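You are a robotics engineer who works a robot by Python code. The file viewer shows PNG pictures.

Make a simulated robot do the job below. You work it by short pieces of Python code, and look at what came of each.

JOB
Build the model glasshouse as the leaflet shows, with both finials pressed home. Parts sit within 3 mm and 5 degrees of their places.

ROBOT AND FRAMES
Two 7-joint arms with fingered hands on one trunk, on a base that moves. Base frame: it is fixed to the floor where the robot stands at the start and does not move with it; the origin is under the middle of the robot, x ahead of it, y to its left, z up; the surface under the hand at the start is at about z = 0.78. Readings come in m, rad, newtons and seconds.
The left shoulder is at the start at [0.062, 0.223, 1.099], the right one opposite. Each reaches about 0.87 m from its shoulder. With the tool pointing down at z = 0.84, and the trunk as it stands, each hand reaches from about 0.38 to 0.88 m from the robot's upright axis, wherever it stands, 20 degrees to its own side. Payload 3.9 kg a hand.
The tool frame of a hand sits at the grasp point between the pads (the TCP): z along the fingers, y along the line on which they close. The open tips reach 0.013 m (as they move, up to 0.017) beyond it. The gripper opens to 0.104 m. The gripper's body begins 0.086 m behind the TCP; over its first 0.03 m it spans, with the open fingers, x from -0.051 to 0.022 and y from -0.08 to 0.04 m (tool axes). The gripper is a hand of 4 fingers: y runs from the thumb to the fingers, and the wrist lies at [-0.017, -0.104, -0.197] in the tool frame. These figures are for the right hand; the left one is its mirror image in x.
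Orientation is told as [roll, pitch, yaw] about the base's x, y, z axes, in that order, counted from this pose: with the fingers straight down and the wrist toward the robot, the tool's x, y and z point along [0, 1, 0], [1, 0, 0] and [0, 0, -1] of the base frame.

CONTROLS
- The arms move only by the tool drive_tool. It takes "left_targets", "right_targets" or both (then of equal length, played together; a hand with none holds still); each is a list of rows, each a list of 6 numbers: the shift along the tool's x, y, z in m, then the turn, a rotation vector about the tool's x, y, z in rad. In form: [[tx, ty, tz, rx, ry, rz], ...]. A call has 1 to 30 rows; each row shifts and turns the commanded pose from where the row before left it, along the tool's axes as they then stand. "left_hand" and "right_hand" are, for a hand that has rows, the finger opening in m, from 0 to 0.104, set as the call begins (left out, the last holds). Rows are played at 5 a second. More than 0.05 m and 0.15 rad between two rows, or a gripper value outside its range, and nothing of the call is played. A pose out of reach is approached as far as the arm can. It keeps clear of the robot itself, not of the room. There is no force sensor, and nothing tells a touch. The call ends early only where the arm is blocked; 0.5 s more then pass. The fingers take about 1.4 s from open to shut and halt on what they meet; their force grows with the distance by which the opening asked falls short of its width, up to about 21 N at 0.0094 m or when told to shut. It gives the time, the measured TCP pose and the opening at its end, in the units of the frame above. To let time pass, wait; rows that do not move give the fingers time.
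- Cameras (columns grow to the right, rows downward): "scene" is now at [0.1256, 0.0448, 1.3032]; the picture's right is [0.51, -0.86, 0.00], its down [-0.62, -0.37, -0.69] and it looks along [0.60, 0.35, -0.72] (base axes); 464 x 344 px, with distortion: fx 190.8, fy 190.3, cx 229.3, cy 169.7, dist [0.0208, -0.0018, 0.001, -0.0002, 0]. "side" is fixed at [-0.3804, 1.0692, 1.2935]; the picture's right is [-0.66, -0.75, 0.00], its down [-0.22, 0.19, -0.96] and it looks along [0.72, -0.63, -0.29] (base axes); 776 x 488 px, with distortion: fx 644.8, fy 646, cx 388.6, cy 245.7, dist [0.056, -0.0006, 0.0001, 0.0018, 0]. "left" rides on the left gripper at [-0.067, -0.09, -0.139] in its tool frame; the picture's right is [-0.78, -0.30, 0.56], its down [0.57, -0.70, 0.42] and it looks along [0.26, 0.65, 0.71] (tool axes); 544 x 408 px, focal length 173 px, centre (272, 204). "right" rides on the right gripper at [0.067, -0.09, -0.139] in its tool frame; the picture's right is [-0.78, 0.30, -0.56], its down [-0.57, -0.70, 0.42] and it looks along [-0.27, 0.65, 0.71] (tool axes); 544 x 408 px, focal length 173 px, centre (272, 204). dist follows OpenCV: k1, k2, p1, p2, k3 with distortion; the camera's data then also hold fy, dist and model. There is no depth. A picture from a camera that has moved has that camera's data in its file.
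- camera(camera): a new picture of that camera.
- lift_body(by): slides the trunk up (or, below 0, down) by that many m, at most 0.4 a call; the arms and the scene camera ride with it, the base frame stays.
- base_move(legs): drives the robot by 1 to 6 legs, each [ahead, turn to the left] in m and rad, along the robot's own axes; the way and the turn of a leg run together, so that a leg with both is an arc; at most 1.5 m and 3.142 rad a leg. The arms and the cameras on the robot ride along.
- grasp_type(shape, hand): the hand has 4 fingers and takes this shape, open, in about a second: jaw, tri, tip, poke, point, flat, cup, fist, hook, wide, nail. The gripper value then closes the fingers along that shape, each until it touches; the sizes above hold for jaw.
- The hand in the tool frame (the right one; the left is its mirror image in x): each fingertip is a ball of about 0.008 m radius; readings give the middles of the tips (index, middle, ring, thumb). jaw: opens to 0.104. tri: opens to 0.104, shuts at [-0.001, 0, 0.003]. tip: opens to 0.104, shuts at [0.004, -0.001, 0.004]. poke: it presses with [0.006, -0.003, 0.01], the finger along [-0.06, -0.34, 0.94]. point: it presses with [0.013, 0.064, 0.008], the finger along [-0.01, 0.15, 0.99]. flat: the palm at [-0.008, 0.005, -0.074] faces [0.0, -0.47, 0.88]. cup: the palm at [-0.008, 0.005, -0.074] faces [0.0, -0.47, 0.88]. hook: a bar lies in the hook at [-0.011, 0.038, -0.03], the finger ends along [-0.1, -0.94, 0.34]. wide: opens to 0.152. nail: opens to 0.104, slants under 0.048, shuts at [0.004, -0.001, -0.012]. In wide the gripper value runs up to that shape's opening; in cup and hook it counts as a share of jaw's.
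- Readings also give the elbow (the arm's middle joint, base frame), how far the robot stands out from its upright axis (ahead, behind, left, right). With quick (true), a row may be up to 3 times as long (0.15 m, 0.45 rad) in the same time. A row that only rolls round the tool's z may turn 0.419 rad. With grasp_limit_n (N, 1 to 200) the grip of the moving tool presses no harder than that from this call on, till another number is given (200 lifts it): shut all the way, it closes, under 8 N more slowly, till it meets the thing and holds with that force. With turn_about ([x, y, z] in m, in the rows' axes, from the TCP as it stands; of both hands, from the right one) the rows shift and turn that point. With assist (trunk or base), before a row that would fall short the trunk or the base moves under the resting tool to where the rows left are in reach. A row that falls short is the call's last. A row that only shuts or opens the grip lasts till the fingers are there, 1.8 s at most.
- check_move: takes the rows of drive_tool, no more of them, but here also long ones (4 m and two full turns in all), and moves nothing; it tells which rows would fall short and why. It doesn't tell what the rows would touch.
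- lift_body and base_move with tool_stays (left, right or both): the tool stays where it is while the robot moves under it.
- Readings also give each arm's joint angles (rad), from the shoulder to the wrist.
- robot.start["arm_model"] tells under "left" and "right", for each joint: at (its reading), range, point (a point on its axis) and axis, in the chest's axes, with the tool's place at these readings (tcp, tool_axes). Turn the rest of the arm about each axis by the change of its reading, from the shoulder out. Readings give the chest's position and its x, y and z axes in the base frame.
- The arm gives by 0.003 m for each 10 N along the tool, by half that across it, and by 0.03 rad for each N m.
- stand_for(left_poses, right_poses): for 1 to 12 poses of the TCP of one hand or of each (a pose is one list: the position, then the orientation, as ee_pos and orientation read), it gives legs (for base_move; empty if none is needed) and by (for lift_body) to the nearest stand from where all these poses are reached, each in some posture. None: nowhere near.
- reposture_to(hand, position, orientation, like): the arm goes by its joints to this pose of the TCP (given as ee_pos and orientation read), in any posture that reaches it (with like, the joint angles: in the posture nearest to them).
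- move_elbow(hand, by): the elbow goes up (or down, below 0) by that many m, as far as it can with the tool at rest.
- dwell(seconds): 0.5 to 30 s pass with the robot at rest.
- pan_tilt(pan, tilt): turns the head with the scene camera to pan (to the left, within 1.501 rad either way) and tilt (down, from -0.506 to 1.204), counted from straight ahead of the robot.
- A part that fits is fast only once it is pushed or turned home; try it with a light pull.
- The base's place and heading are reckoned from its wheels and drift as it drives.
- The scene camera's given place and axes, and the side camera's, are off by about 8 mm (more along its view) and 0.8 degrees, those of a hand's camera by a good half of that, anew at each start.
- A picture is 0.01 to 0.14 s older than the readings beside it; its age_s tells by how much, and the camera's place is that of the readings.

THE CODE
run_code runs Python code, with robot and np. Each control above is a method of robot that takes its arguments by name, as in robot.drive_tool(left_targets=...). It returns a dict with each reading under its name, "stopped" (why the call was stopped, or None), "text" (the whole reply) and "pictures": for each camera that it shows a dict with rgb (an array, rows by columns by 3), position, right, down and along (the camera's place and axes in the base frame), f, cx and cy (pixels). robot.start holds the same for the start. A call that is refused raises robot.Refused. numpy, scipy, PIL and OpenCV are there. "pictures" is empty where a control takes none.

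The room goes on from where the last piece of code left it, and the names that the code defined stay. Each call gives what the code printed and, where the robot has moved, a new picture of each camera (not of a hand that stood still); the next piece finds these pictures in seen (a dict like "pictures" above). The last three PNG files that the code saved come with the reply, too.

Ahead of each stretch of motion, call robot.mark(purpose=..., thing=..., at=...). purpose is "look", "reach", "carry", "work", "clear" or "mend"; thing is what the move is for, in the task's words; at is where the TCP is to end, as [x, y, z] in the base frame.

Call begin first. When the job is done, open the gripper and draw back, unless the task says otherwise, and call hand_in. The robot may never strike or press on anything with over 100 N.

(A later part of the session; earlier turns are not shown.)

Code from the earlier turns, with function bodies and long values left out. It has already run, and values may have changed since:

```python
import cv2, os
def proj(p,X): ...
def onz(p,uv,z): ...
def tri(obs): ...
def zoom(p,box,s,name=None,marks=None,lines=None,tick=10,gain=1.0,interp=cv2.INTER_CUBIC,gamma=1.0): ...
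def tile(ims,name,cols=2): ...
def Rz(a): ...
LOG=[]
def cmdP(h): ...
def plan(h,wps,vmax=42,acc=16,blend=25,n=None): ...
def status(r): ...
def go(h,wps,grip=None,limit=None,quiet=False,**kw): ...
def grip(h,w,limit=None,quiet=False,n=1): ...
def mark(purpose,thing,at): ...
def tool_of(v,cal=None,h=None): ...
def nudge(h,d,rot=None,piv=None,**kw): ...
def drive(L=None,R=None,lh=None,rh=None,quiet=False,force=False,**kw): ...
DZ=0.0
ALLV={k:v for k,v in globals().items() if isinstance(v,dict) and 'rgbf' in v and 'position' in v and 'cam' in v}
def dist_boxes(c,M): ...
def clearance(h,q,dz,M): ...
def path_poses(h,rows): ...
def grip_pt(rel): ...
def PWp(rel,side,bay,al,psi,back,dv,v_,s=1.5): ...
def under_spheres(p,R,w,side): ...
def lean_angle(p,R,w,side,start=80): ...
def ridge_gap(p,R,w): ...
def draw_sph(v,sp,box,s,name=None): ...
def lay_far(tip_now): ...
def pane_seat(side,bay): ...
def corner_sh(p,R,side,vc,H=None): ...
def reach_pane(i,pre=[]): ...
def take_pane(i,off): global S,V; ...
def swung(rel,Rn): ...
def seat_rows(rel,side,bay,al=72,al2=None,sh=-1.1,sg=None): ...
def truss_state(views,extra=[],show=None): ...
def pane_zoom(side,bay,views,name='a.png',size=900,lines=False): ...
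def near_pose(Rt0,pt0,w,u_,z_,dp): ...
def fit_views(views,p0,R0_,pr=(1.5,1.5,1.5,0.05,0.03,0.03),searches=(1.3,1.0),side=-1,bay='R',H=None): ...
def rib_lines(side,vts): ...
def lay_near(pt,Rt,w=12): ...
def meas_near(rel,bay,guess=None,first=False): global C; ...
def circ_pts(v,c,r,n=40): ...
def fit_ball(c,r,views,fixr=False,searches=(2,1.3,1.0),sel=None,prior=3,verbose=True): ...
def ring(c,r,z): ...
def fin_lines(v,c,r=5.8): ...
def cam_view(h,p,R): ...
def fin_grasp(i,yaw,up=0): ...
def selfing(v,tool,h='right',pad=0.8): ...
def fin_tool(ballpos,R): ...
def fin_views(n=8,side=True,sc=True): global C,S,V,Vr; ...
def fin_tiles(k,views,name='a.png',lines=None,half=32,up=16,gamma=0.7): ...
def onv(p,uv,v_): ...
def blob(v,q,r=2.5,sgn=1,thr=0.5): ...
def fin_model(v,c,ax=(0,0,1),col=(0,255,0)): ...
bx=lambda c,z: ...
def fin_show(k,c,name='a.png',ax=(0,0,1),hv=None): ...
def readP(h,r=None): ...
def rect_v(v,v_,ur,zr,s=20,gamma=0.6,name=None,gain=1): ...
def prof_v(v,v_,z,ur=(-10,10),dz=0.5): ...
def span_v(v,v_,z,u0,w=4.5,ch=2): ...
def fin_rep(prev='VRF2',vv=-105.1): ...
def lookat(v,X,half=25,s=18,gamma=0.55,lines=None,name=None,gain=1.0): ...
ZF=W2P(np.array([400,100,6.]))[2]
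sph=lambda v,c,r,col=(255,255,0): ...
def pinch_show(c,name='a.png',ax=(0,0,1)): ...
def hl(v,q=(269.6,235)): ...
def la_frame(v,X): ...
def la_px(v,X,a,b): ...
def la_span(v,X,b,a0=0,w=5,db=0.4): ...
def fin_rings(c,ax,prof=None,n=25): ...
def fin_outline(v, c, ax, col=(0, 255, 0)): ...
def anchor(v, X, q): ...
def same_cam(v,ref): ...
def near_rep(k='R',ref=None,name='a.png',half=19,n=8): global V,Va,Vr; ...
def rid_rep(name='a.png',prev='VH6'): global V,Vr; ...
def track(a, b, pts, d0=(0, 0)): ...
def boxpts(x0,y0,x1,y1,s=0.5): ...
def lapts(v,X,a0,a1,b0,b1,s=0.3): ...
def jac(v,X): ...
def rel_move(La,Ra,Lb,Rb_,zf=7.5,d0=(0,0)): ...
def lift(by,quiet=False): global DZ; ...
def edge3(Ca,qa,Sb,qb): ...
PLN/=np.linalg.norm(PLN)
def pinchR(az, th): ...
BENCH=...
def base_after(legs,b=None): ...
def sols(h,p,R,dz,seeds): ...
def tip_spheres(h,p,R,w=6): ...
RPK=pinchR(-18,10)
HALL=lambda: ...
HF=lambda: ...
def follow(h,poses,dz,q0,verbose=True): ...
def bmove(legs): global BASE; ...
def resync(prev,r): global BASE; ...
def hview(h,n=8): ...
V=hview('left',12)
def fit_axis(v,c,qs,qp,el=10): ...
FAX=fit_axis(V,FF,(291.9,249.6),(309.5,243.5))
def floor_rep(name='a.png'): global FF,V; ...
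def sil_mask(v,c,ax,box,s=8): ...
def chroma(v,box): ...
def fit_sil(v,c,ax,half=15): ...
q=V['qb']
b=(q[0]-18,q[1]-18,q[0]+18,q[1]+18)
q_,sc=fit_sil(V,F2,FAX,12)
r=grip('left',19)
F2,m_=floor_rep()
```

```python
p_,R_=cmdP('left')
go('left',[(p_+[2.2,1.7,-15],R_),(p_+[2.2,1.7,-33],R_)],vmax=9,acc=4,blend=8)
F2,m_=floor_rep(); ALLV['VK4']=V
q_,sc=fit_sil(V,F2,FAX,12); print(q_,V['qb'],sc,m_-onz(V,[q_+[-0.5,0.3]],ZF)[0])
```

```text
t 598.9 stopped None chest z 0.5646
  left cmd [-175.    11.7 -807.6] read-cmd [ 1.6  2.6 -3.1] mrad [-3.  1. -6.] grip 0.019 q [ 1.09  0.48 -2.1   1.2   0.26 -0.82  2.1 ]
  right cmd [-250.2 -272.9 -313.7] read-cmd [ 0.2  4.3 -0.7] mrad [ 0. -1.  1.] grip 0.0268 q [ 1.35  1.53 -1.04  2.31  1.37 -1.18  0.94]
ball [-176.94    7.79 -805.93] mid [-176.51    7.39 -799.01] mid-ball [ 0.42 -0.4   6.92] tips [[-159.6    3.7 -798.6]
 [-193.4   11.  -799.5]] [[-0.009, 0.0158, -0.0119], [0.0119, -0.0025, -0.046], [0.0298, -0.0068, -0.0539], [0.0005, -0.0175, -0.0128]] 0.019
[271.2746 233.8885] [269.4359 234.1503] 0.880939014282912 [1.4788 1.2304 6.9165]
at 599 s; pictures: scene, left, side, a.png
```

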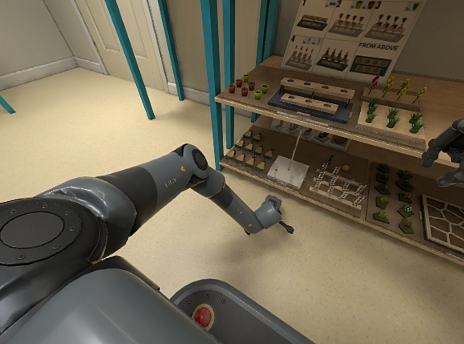

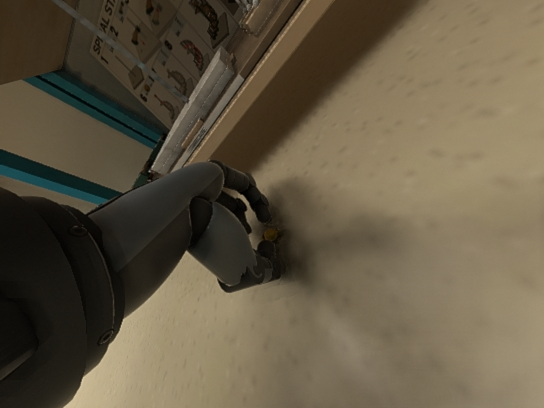

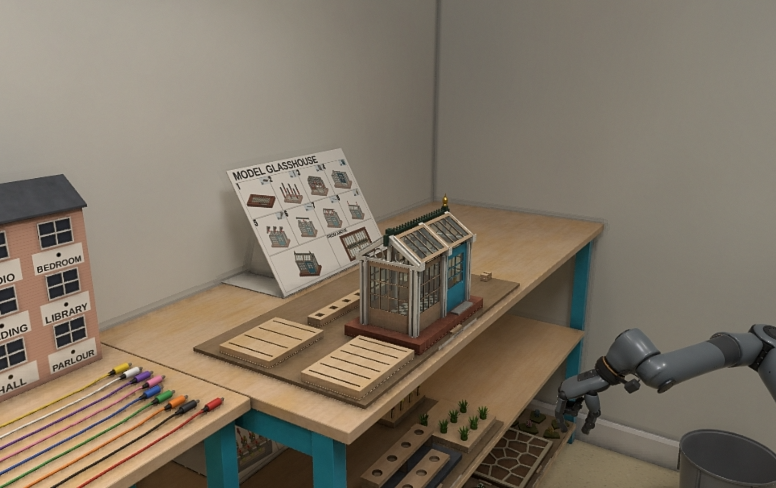

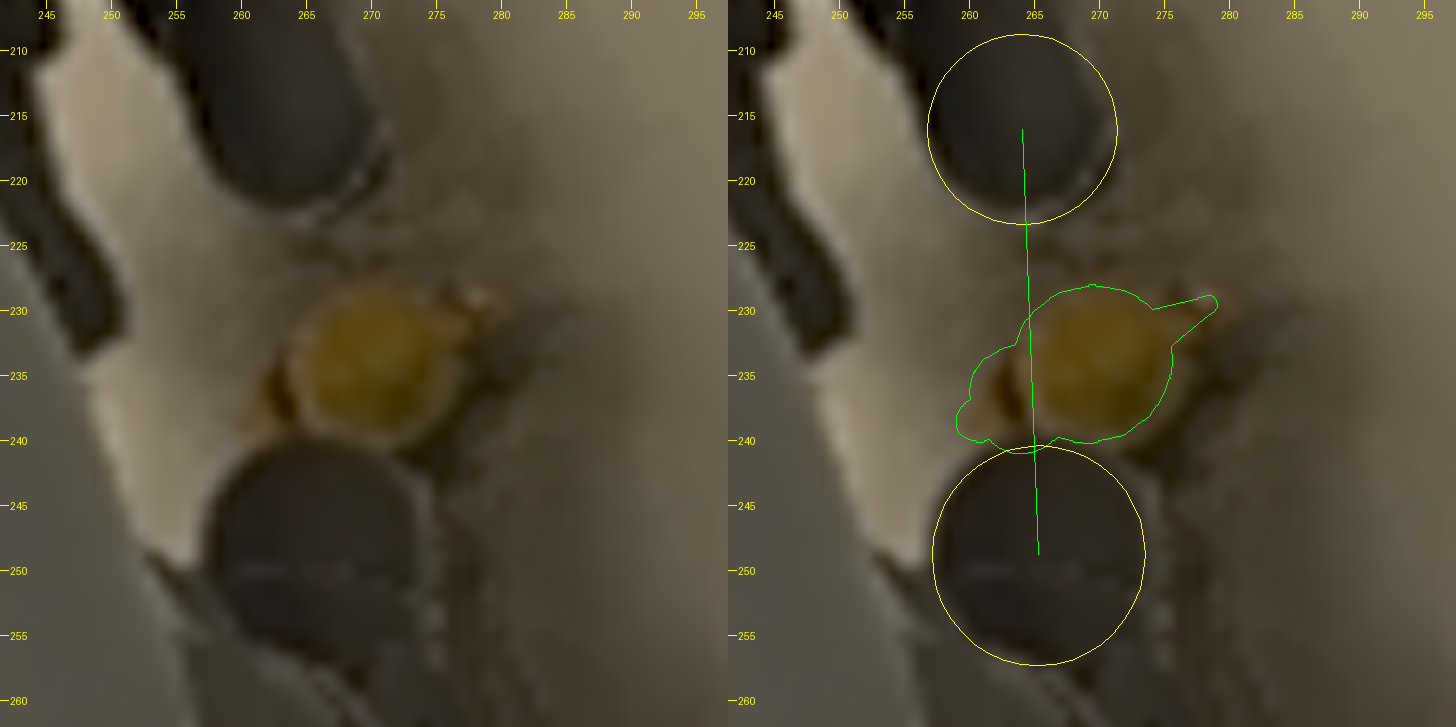

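```python
nudge('left',[-1.0,-0.8,-4.8],vmax=2,acc=2)
F2,m_=floor_rep(); ALLV['VK5']=V
q_,sc=fit_sil(V,F2,FAX,12); print(q_,V['qb'],sc,m_-onz(V,[q_+[-0.7,0.3]],ZF)[0])
```

```text
t 600.0 stopped None chest z 0.5646
  left cmd [-176.    10.9 -812.4] read-cmd [-0.8  0.3 -1. ] mrad [-3.  1. -6.] grip 0.0195 q [ 1.09  0.47 -2.1   1.18  0.26 -0.82  2.1 ]
  right cmd [-250.2 -272.9 -313.7] read-cmd [ 0.1  4.4 -0.7] mrad [ 0. -1.  1.] grip 0.0268 q [ 1.35  1.53 -1.04  2.31  1.37 -1.18  0.94]
ball [-177.06    7.06 -805.93] mid [-179.21    4.6  -802.17] mid-ball [-2.15 -2.46  3.75] tips [[-161.3    1.  -801.8]
 [-197.1    8.2 -802.6]] [[-0.009, 0.0158, -0.0119], [0.0119, -0.0025, -0.046], [0.0298, -0.0068, -0.0539], [0.0006, -0.0194, -0.0131]] 0.0195
[266.9303 232.8884] [265.4612 232.9116] 0.903858656975645 [-1.2578 -1.5654  3.7513]
at 600 s; pictures: scene, left, side, a.png
```

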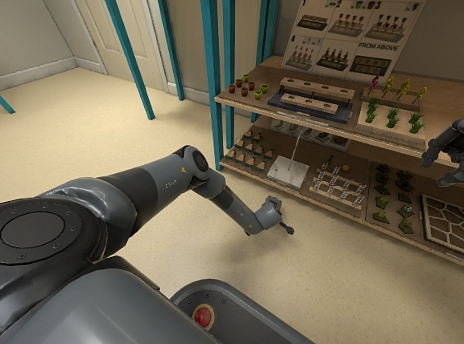

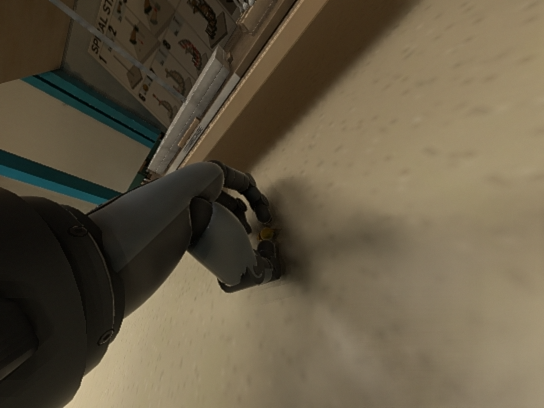

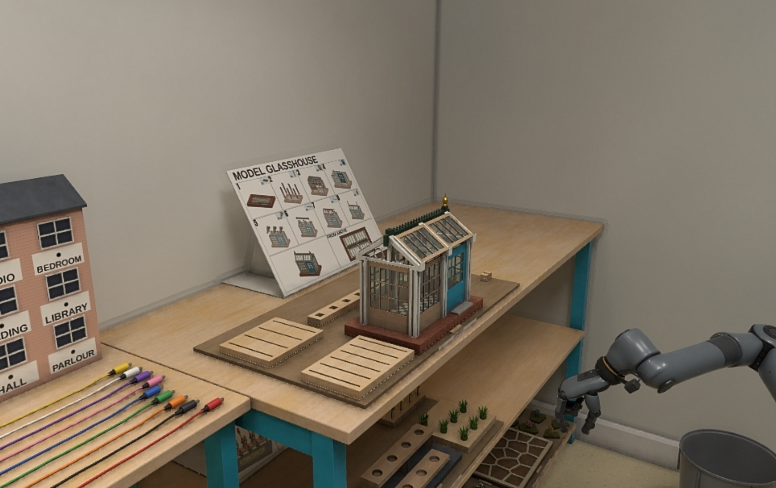

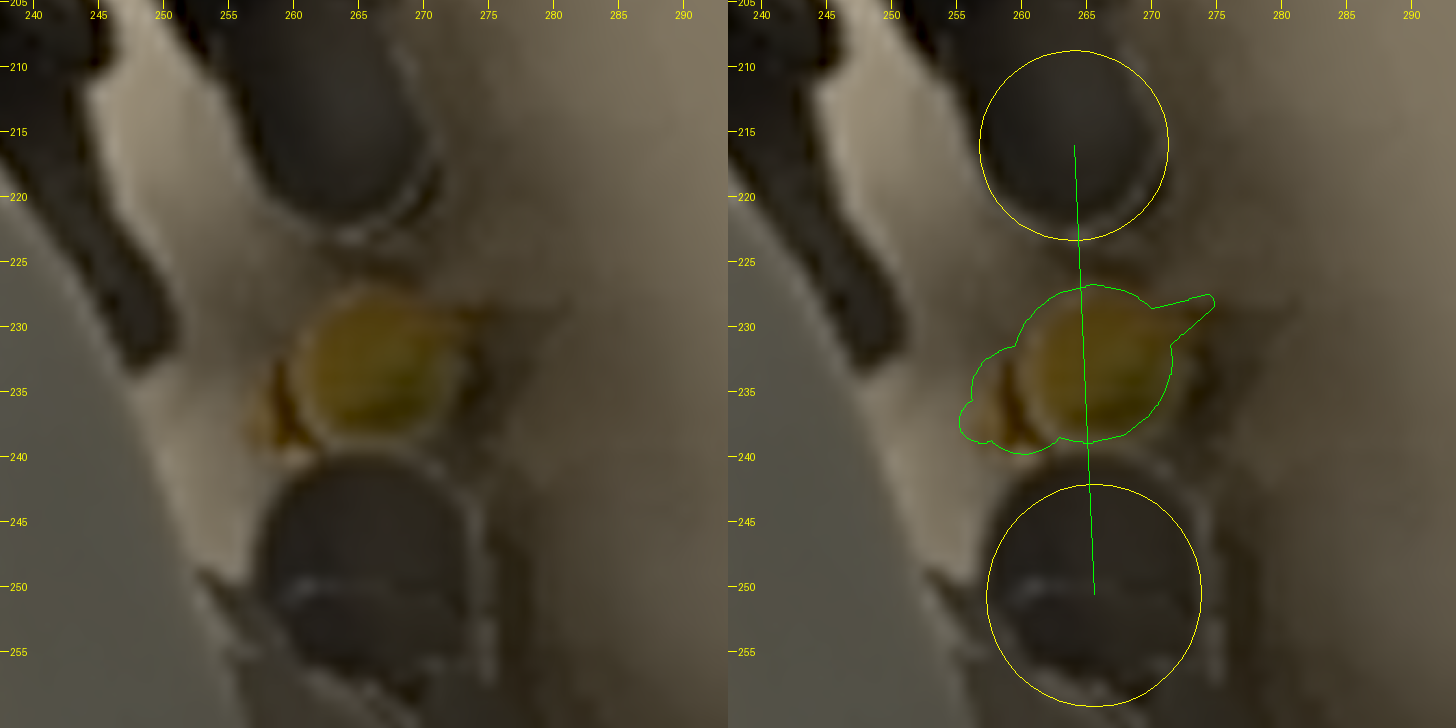

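```python
r=grip('left',3.0,5); print(r['left_fingertips'])
F2,m_=floor_rep(); ALLV['VK6']=V
tp=np.array(r['left_fingertips'])*1000; print('tip distance',np.linalg.norm(tp[0]-tp[3]))
```

```text
t 601.1 stopped None chest z 0.5645
  left cmd [-176.    10.9 -812.4] read-cmd [ 0.4  0.2 -2.1] mrad [-3.  1. -6.] grip 0.0087 q [ 1.08  0.47 -2.1   1.18  0.26 -0.82  2.1 ]
  right cmd [-250.2 -272.9 -313.7] read-cmd [ 0.2  4.3 -0.7] mrad [ 0. -1.  1.] grip 0.0268 q [ 1.35  1.53 -1.04  2.31  1.37 -1.18  0.94]
[[-0.0079, 0.009, -0.0125], [0.0107, -0.0026, -0.0475], [0.0298, -0.0069, -0.0557], [-0.0011, -0.0135, -0.0133]]
ball [-177.06    5.52 -805.93] mid [-178.59    4.27 -802.94] mid-ball [-1.53 -1.26  2.99] tips [[-167.1    1.6 -802.8]
 [-190.     6.9 -803.1]] [[-0.0079, 0.009, -0.0125], [0.0107, -0.0026, -0.0475], [0.0298, -0.0069, -0.0557], [-0.0011, -0.0135, -0.0133]] 0.0087
tip distance 23.518715951343943
at 601 s; pictures: scene, left, side, a.png
```

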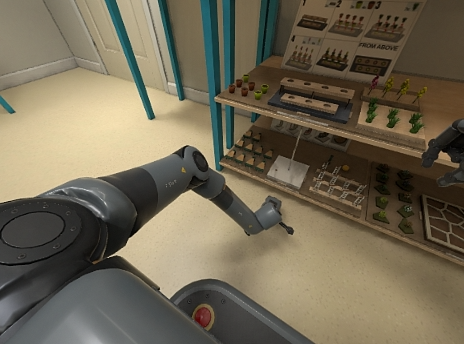

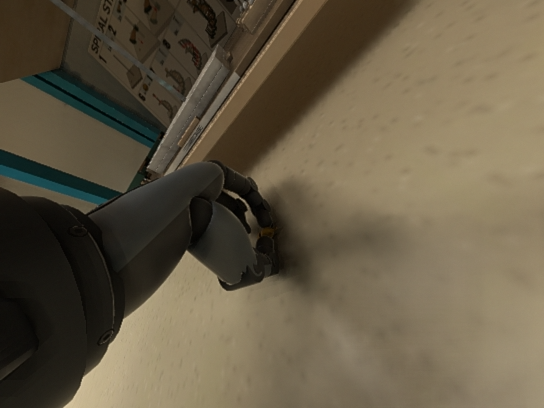

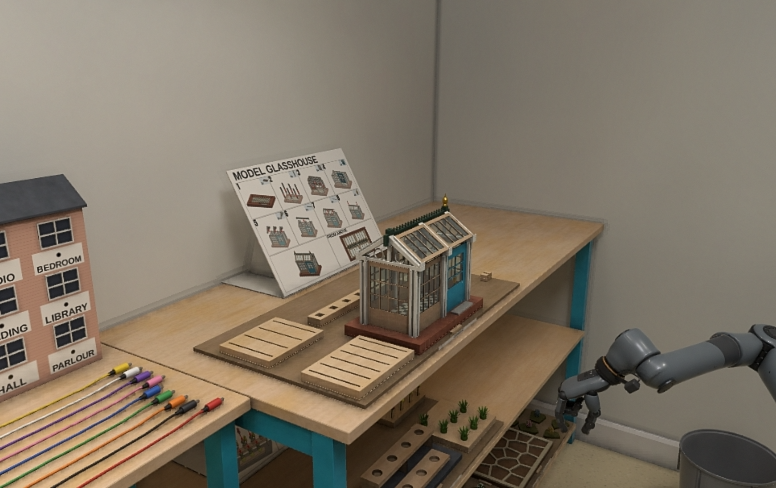

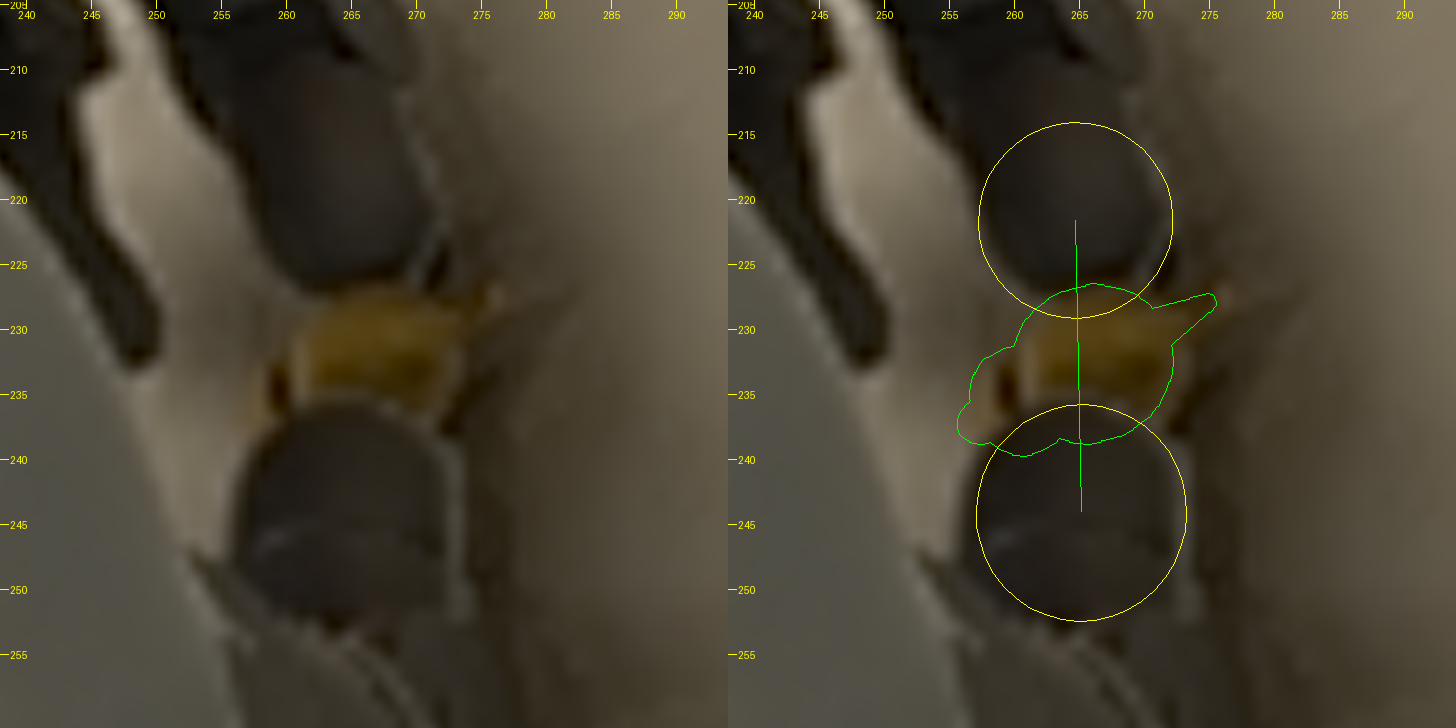

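```python
nudge('left',[0,0,22],vmax=6,acc=2.5,grip=6.1,limit=6)
def hand_zoom(views,name='a.png',b=(245,212,285,252)): tile([zoom(v,b,15,tick=5,gamma=0.55) for v in views],name,len(views))
V=hview('left',12); ALLV['VK7']=V; hand_zoom([ALLV['VK6'],V]); tp=np.array(LOG[-1]['left_fingertips'])*1000; print(tp,'tip distance',np.linalg.norm(tp[0]-tp[3]))
```

```text
t 603.0 stopped None chest z 0.5639
  left cmd [-176.    10.9 -790.4] read-cmd [-0.7  0.7 -2.7] mrad [-2. -1. -6.] grip 0.0068 q [ 1.14  0.52 -2.11  1.29  0.28 -0.86  2.1 ]
  right cmd [-250.2 -272.9 -313.7] read-cmd [ 0.2  4.4 -0.7] mrad [ 0. -1.  1.] grip 0.0268 q [ 1.36  1.53 -1.03  2.31  1.37 -1.18  0.94]
[[ -7.4   9.7 -12.1]
 [ 10.6  -3.4 -47.9]
 [ 29.8  -6.9 -55.7]
 [  0.4 -15.3 -13.1]] tip distance 26.207632476055522
at 603 s; pictures: scene, left, side, a.png
```

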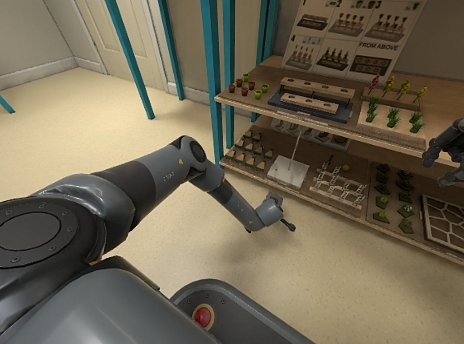

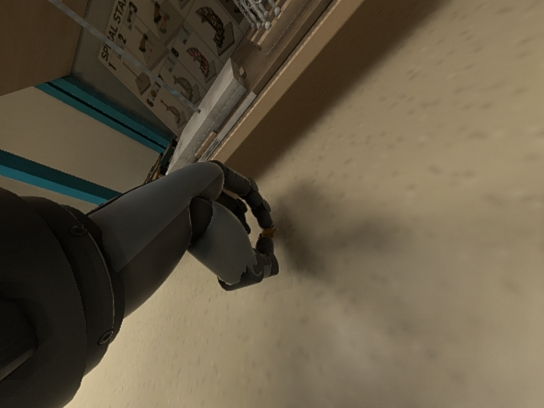

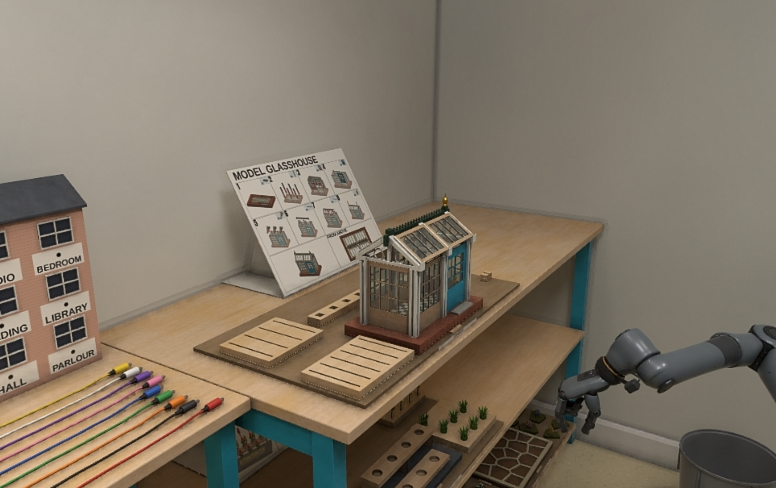

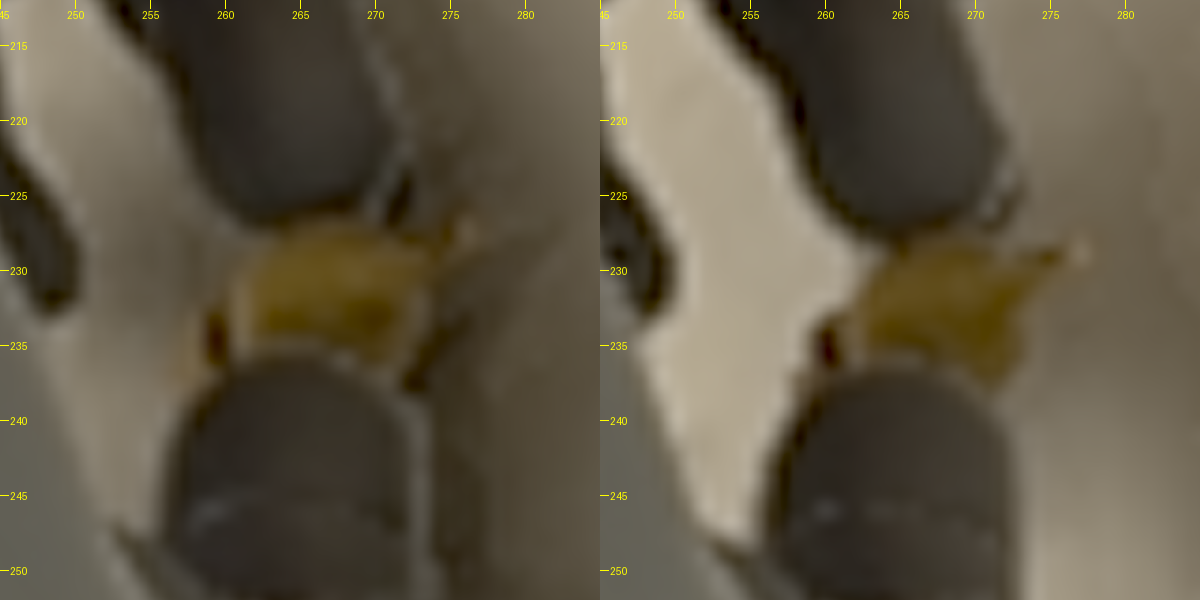

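```python
r=robot.dwell(seconds=8); status(r); V=hview('left',12); ALLV['VK8']=V
pts=boxpts(261,226,278,238)
print(track(ALLV['VK7'],V,pts),r['left_fingertips'])
mark('carry','finial',(0,105,215))
r=lift(20); V=hview('left',12); ALLV['VK9']=V; print(track(ALLV['VK8'],V,pts),r['left_fingertips'])
hand_zoom([ALLV['VK7'],ALLV['VK8'],V])
```

```text
t 611.0 stopped None chest z 0.5639
  left cmd [-176.    10.9 -790.4] read-cmd [-0.8  0.9 -2.9] mrad [-3.  1. -6.] grip 0.0063 q [ 1.14  0.52 -2.11  1.29  0.28 -0.86  2.1 ]
  right cmd [-250.2 -272.9 -313.7] read-cmd [ 0.2  4.3 -0.7] mrad [ 0. -1.  1.] grip 0.0268 q [ 1.36  1.53 -1.03  2.31  1.37 -1.18  0.94]
(array([0.328, 0.086]), np.float64(3.3186869798511096)) [[-0.0074, 0.0097, -0.0121], [0.011, -0.0028, -0.0472], [0.0303, -0.0064, -0.055], [0.0, -0.0138, -0.0127]]
t 612.0 stopped None chest z 0.5851
  left cmd [-176.    10.9 -770.4] read-cmd [-0.9 -0.5 -1.8] mrad [-3.  1. -6.] grip 0.0063 q [ 1.14  0.52 -2.11  1.29  0.28 -0.86  2.1 ]
  right cmd [-250.2 -272.9 -293.7] read-cmd [ 0.8  3.4 -0.8] mrad [ 0. -1.  1.] grip 0.0268 q [ 1.36  1.53 -1.04  2.32  1.37 -1.18  0.94]
(array([-0.4987, -0.1145]), np.float64(8.568975483484419)) [[-0.0074, 0.0097, -0.0121], [0.011, -0.0028, -0.0472], [0.0303, -0.0064, -0.055], [0.0, -0.0138, -0.0127]]
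at 612 s; pictures: scene, right, left, side, a.png
```

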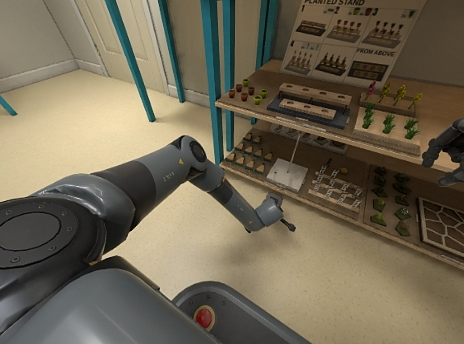

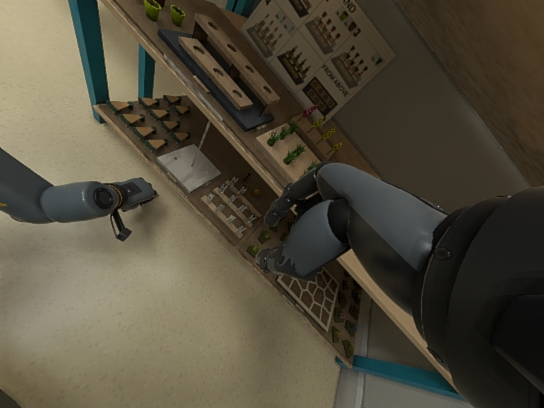

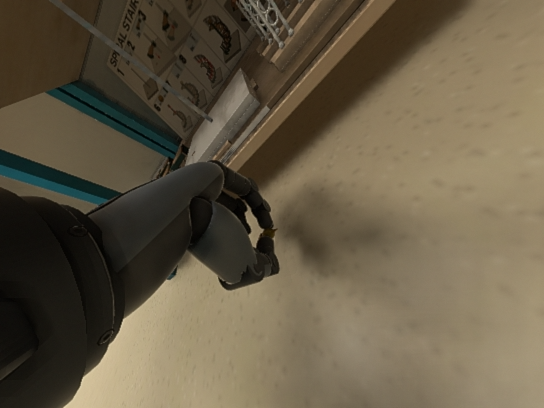

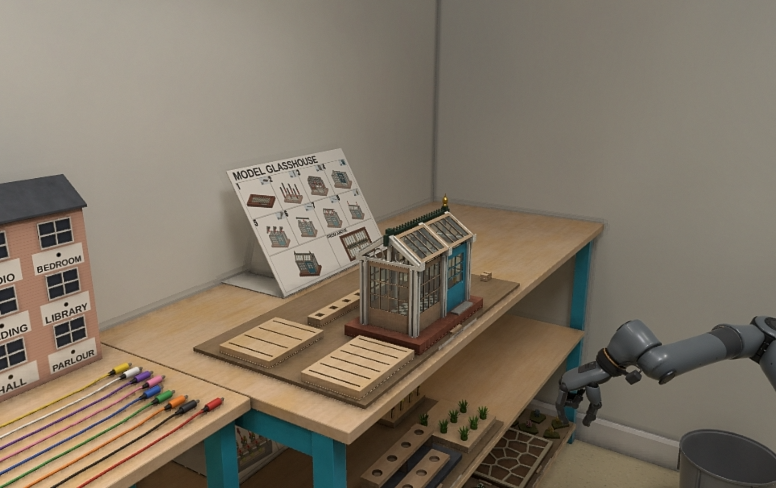

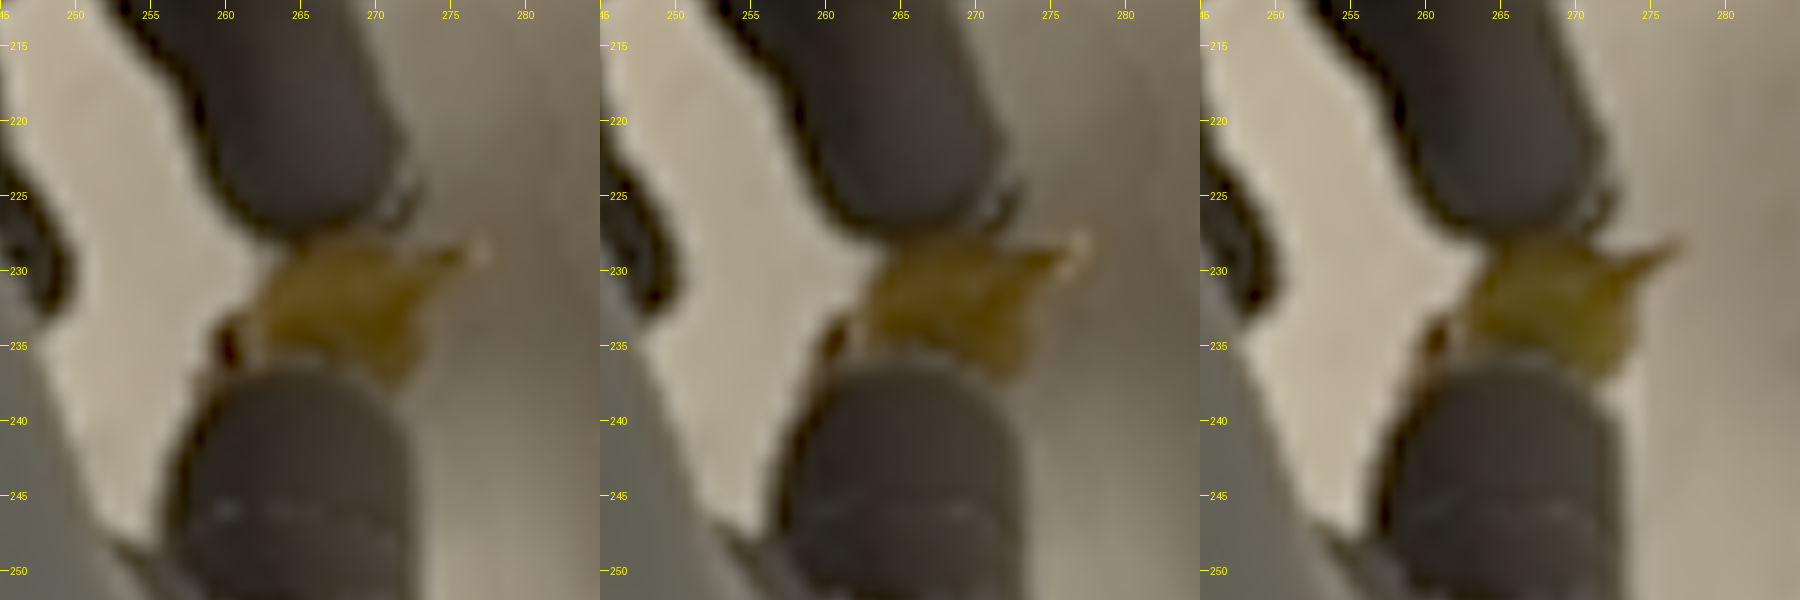

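```python
r=robot.dwell(seconds=15); status(r); V=hview('left',16); ALLV['VK10']=V
print('ball',track(ALLV['VK9'],V,boxpts(261,228.5,278,235.5)),'thumb',track(ALLV['VK9'],V,boxpts(254,240,276,252)),'index',track(ALLV['VK9'],V,boxpts(255,214,274,226)),r['left_fingertips'])
hand_zoom([ALLV['VK9'],V])
```

```text
t 627.0 stopped None chest z 0.5851
  left cmd [-176.    10.9 -770.4] read-cmd [-0.7 -0.4 -1.7] mrad [-3.  1. -6.] grip 0.0063 q [ 1.14  0.52 -2.11  1.29  0.28 -0.86  2.1 ]
  right cmd [-250.2 -272.9 -293.7] read-cmd [ 0.9  3.5 -0.8] mrad [ 0. -1.  1.] grip 0.0268 q [ 1.36  1.53 -1.04  2.32  1.37 -1.18  0.94]
ball (array([-0.004 ,  0.0039]), np.float64(0.7702190969106532)) thumb (array([ 0.0071, -0.0017]), np.float64(0.46530896898265867)) index (array([0.0007, 0.027 ]), np.float64(0.42367094972943814)) [[-0.0074, 0.0097, -0.0121], [0.011, -0.0028, -0.0472], [0.0303, -0.0064, -0.055], [0.0, -0.0138, -0.0127]]
at 627 s; pictures: scene, side, a.png
```

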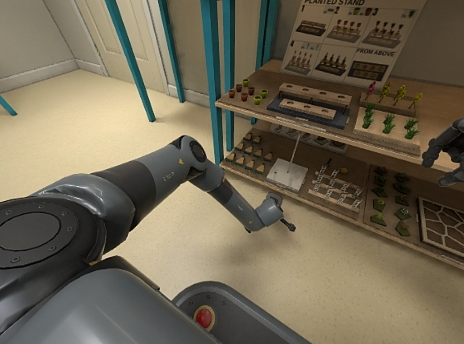

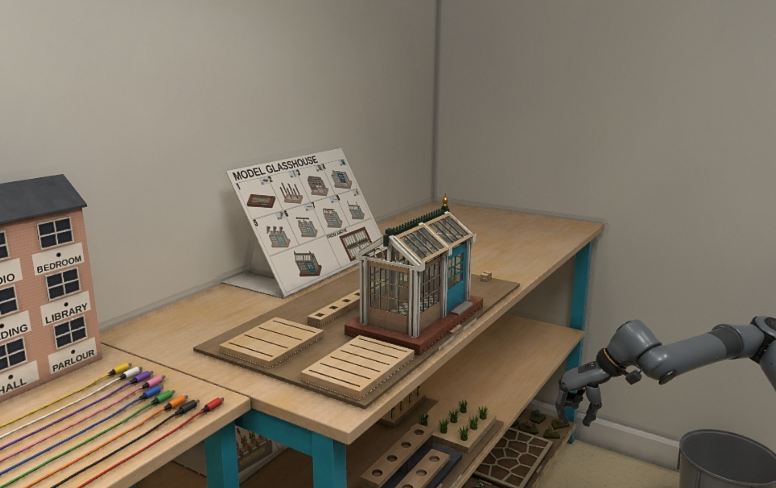

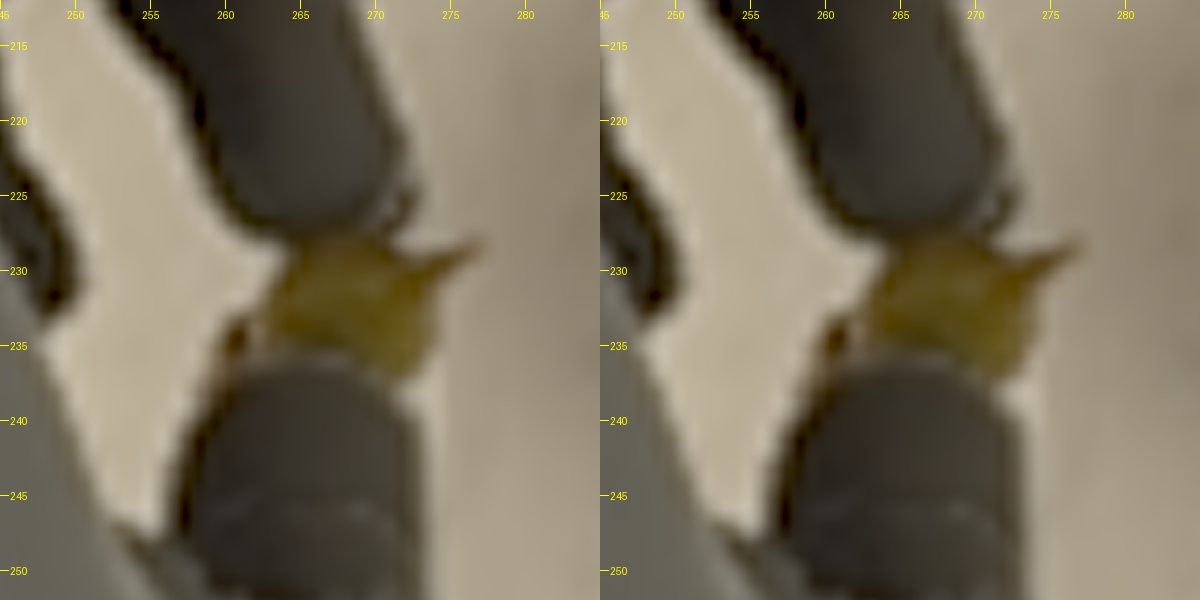

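```python
r=grip('left',3.0,5,quiet=True); V=hview('left',12); ALLV['VK11']=V; print(r['left_fingertips'],r['left_grip_width'])
r=lift(30); V=hview('left',12); ALLV['VK12']=V; print(r['left_fingertips'])
hand_zoom([ALLV['VK10'],ALLV['VK11'],V])
```

```text
[[-0.0082, 0.0074, -0.0112], [0.0114, -0.0029, -0.0498], [0.0301, -0.0067, -0.0595], [-0.0003, -0.0121, -0.0141]] 0.0059
t 628.7 stopped None chest z 0.6135
  left cmd [-176.    10.9 -740.4] read-cmd [-0.1  0.2 -4. ] mrad [-3.  1. -6.] grip 0.0055 q [ 1.14  0.51 -2.12  1.28  0.28 -0.85  2.1 ]
  right cmd [-250.2 -272.9 -263.7] read-cmd [0.3 3.4 0.4] mrad [ 0. -1.  3.] grip 0.0268 q [ 1.36  1.53 -1.03  2.31  1.37 -1.18  0.94]
[[-0.0082, 0.0074, -0.0112], [0.0112, -0.0032, -0.0551], [0.0294, -0.0059, -0.0616], [-0.0003, -0.0121, -0.0141]]
at 629 s; pictures: scene, right, left, side, a.png
```

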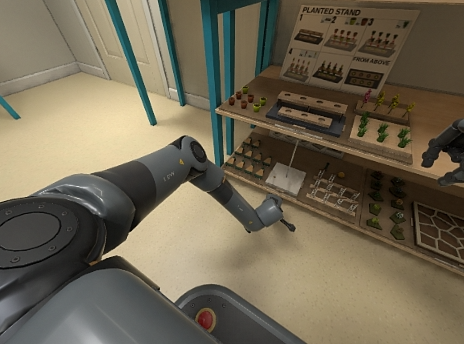

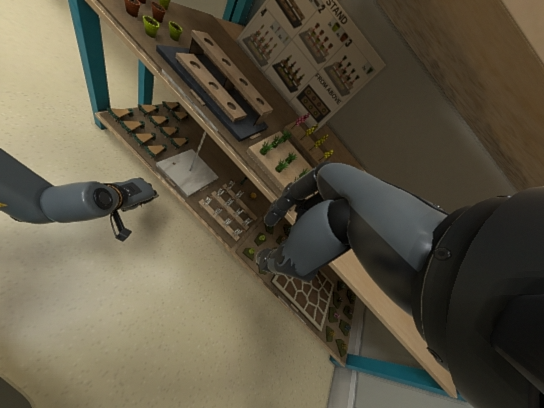

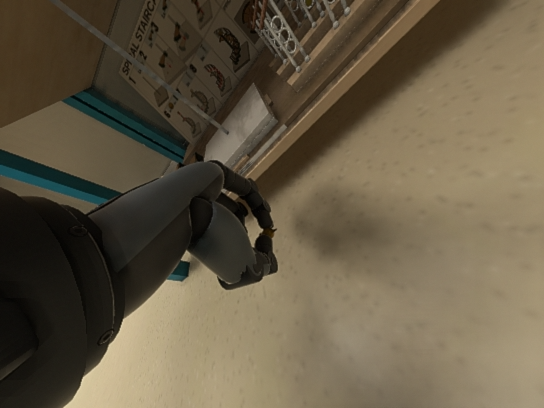

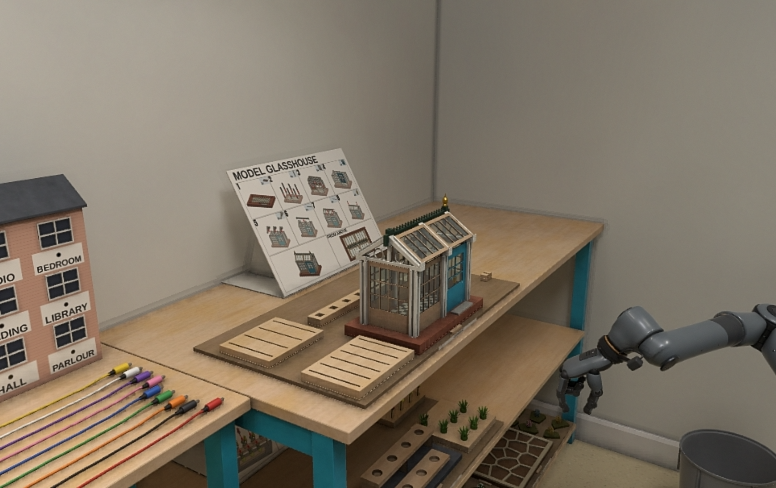

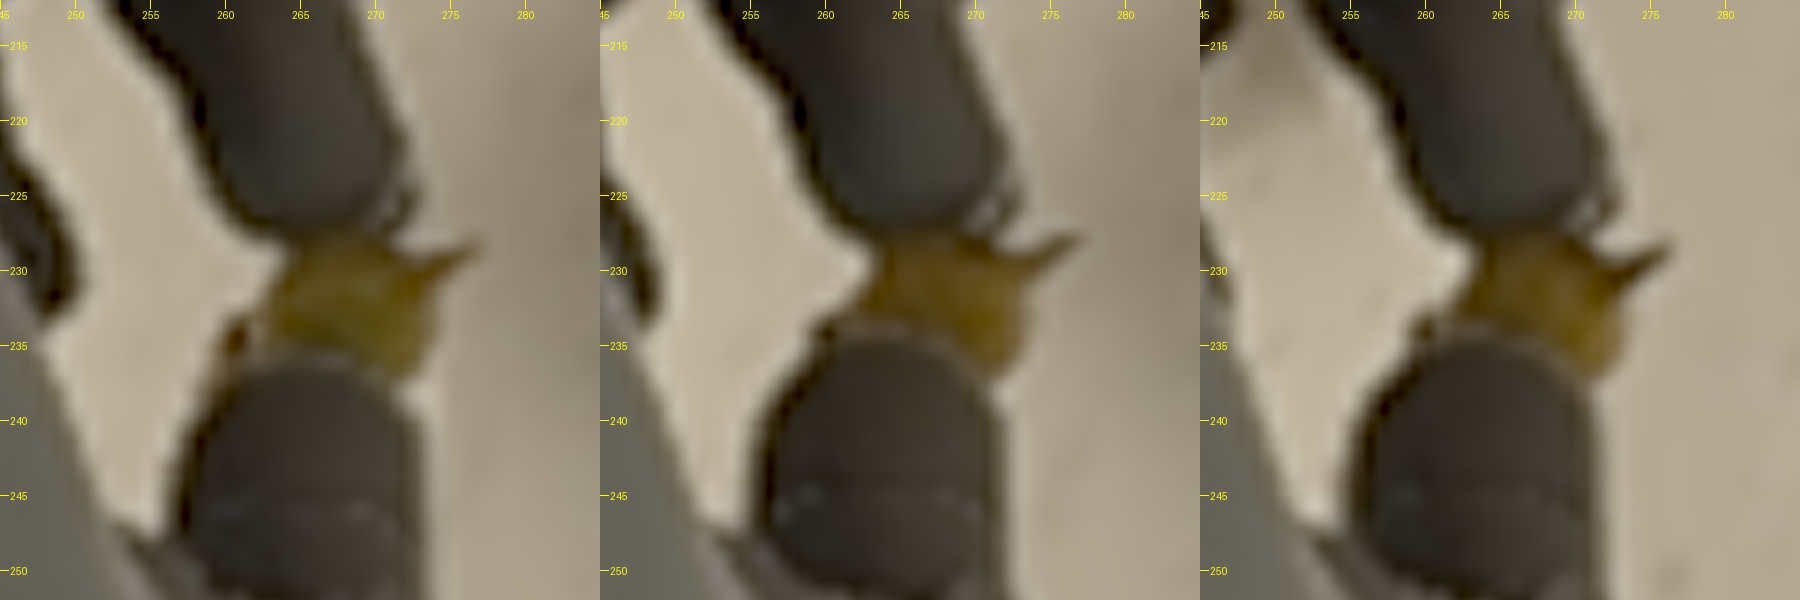

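```python
p_,R_=tool_of(V); tp=np.array(LOG[-1]['left_fingertips'])*1000
AXT=RPK.T@FAX; BL=(tp[0]+tp[3])/2+RPK.T@np.array([0,0,-4.3]); print(AXT,BL)
cbw=p_+R_@BL; print(proj(V,cbw),proj(V,cbw+14.7*R_@AXT))
def upright(az,axt=None):
    a=AXT if axt is None else axt; y=PLN-a*(PLN@a); y/=np.linalg.norm(y); T=np.c_[y,np.cross(a,y),a]
    return Rz(np.radians(az))@T.T
ql=np.array(LOG[-1]['left_joint angles'])
for az in (-25,-15,-5):
    RPL=upright(az); end=np.array([-215,150,270-540.])-RPL@BL
    wl=[(cmdP('left')[0]+[-25,15,90],RPK),(end,RPL)]
    rl=plan('left',wl,vmax=28,acc=7,blend=40); o=follow('left',path_poses('left',rl),DZ,ql)
    print(az,len(rl),[round(m,2) if e<0.002 else -1 for q,e,m in o][::2],np.round(o[-1][0],2),min(min(clearance('left',q,DZ,BENCH).values()) for q,e,m in o),round(min(min(dist_boxes(c,BENCH)-r_ for c,r_ in tip_spheres('left',p_,R_,6)) for p_,R_ in path_poses('left',rl))))
    print(robot.check_move(left_targets=rl[:30])['text'][:120])
```

```text
[-0.8814 -0.3291 -0.3387] [-4.8872 -2.7646 -8.4177]
[[268.055 233.969]] [[277.3183 229.3266]]
-25 23 [np.float64(0.82), np.float64(0.99), np.float64(0.87), np.float64(0.7), np.float64(0.57), np.float64(0.5), np.float64(0.49), np.float64(0.55), np.float64(0.65), np.float64(0.76), np.float64(0.71), np.float64(0.67)] [ 0.49  1.15 -0.07  1.64  2.1  -1.34  0.72] 106 55
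every row is in reach
left fingertips at the last pose, as now bent (base frame): [[0.228, 0.342, 0.539], [0.216, 0.389,
-15 23 [np.float64(0.82), np.float64(0.99), np.float64(0.87), np.float64(0.7), np.float64(0.56), np.float64(0.48), np.float64(0.45), np.float64(0.47), np.float64(0.54), np.float64(0.63), np.float64(0.69), np.float64(0.71)] [ 0.34  1.17  0.03  1.81  2.   -1.17  0.89] 129 55
every row is in reach
left fingertips at the last pose, as now bent (base frame): [[0.227, 0.344, 0.539], [0.208, 0.388,
-5 23 [np.float64(0.82), np.float64(0.99), np.float64(0.87), np.float64(0.69), np.float64(0.56), np.float64(0.46), np.float64(0.41), np.float64(0.41), np.float64(0.44), np.float64(0.5), np.float64(0.54), np.float64(0.55)] [ 0.2   1.23  0.09  1.96  1.88 -0.99  1.08] 129 55
every row is in reach
left fingertips at the last pose, as now bent (base frame): [[0.226, 0.346, 0.539], [0.199, 0.385,
at 629 s; pictures: scene, side
```

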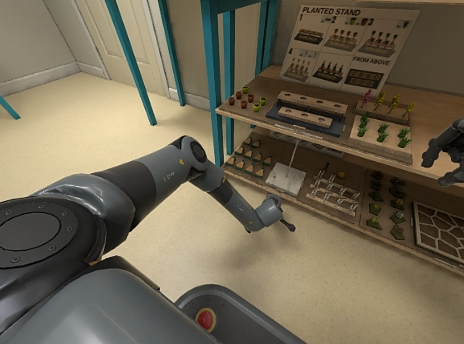

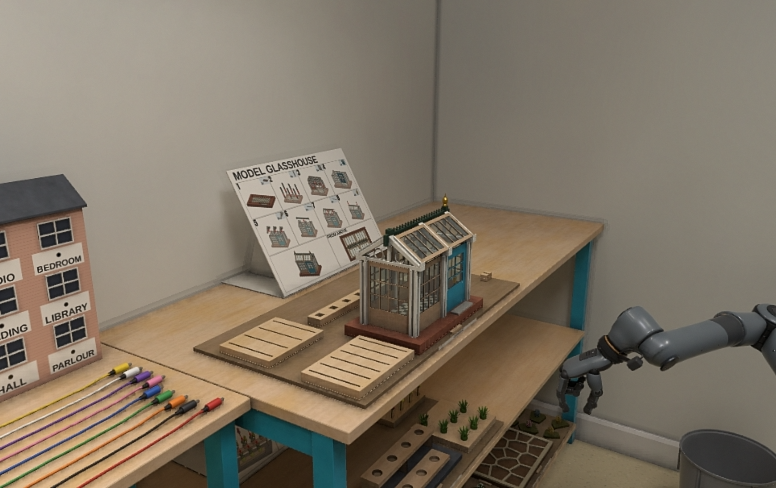

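```python
RPL=upright(-10); end=np.array([-215,150,270-540.])-RPL@BL
rl=plan('left',[(cmdP('left')[0]+[-25,15,90],RPK),(end,RPL)],vmax=26,acc=6,blend=40)
mark('carry','finial',(0,105,215))
drive(L=rl)
V=hview('left',12); ALLV['VK13']=V; print(LOG[-1]['left_fingertips'],LOG[-1]['stands out'])
hand_zoom([ALLV['VK12'],V])
```

```text
t 634.1 stopped None chest z 0.6122
  left cmd [-214.9  143.9 -278.1] read-cmd [ 0.7  1.7 -4.5] mrad [-4. -4. -7.] grip 0.0051 q [ 1.6   1.75 -1.67  1.8   2.87 -0.72  0.38]
  right cmd [-250.2 -272.9 -263.7] read-cmd [0.3 3.5 0.7] mrad [ 0. -1.  1.] grip 0.0268 q [ 1.36  1.53 -1.03  2.31  1.38 -1.18  0.94]
[[-0.0082, 0.0074, -0.0112], [0.0111, -0.0017, -0.0549], [0.0297, -0.0054, -0.0625], [-0.0013, -0.0136, -0.014]] [0.624, 0.235, 0.559, 0.542]
at 634 s; pictures: scene, left, side, a.png
```

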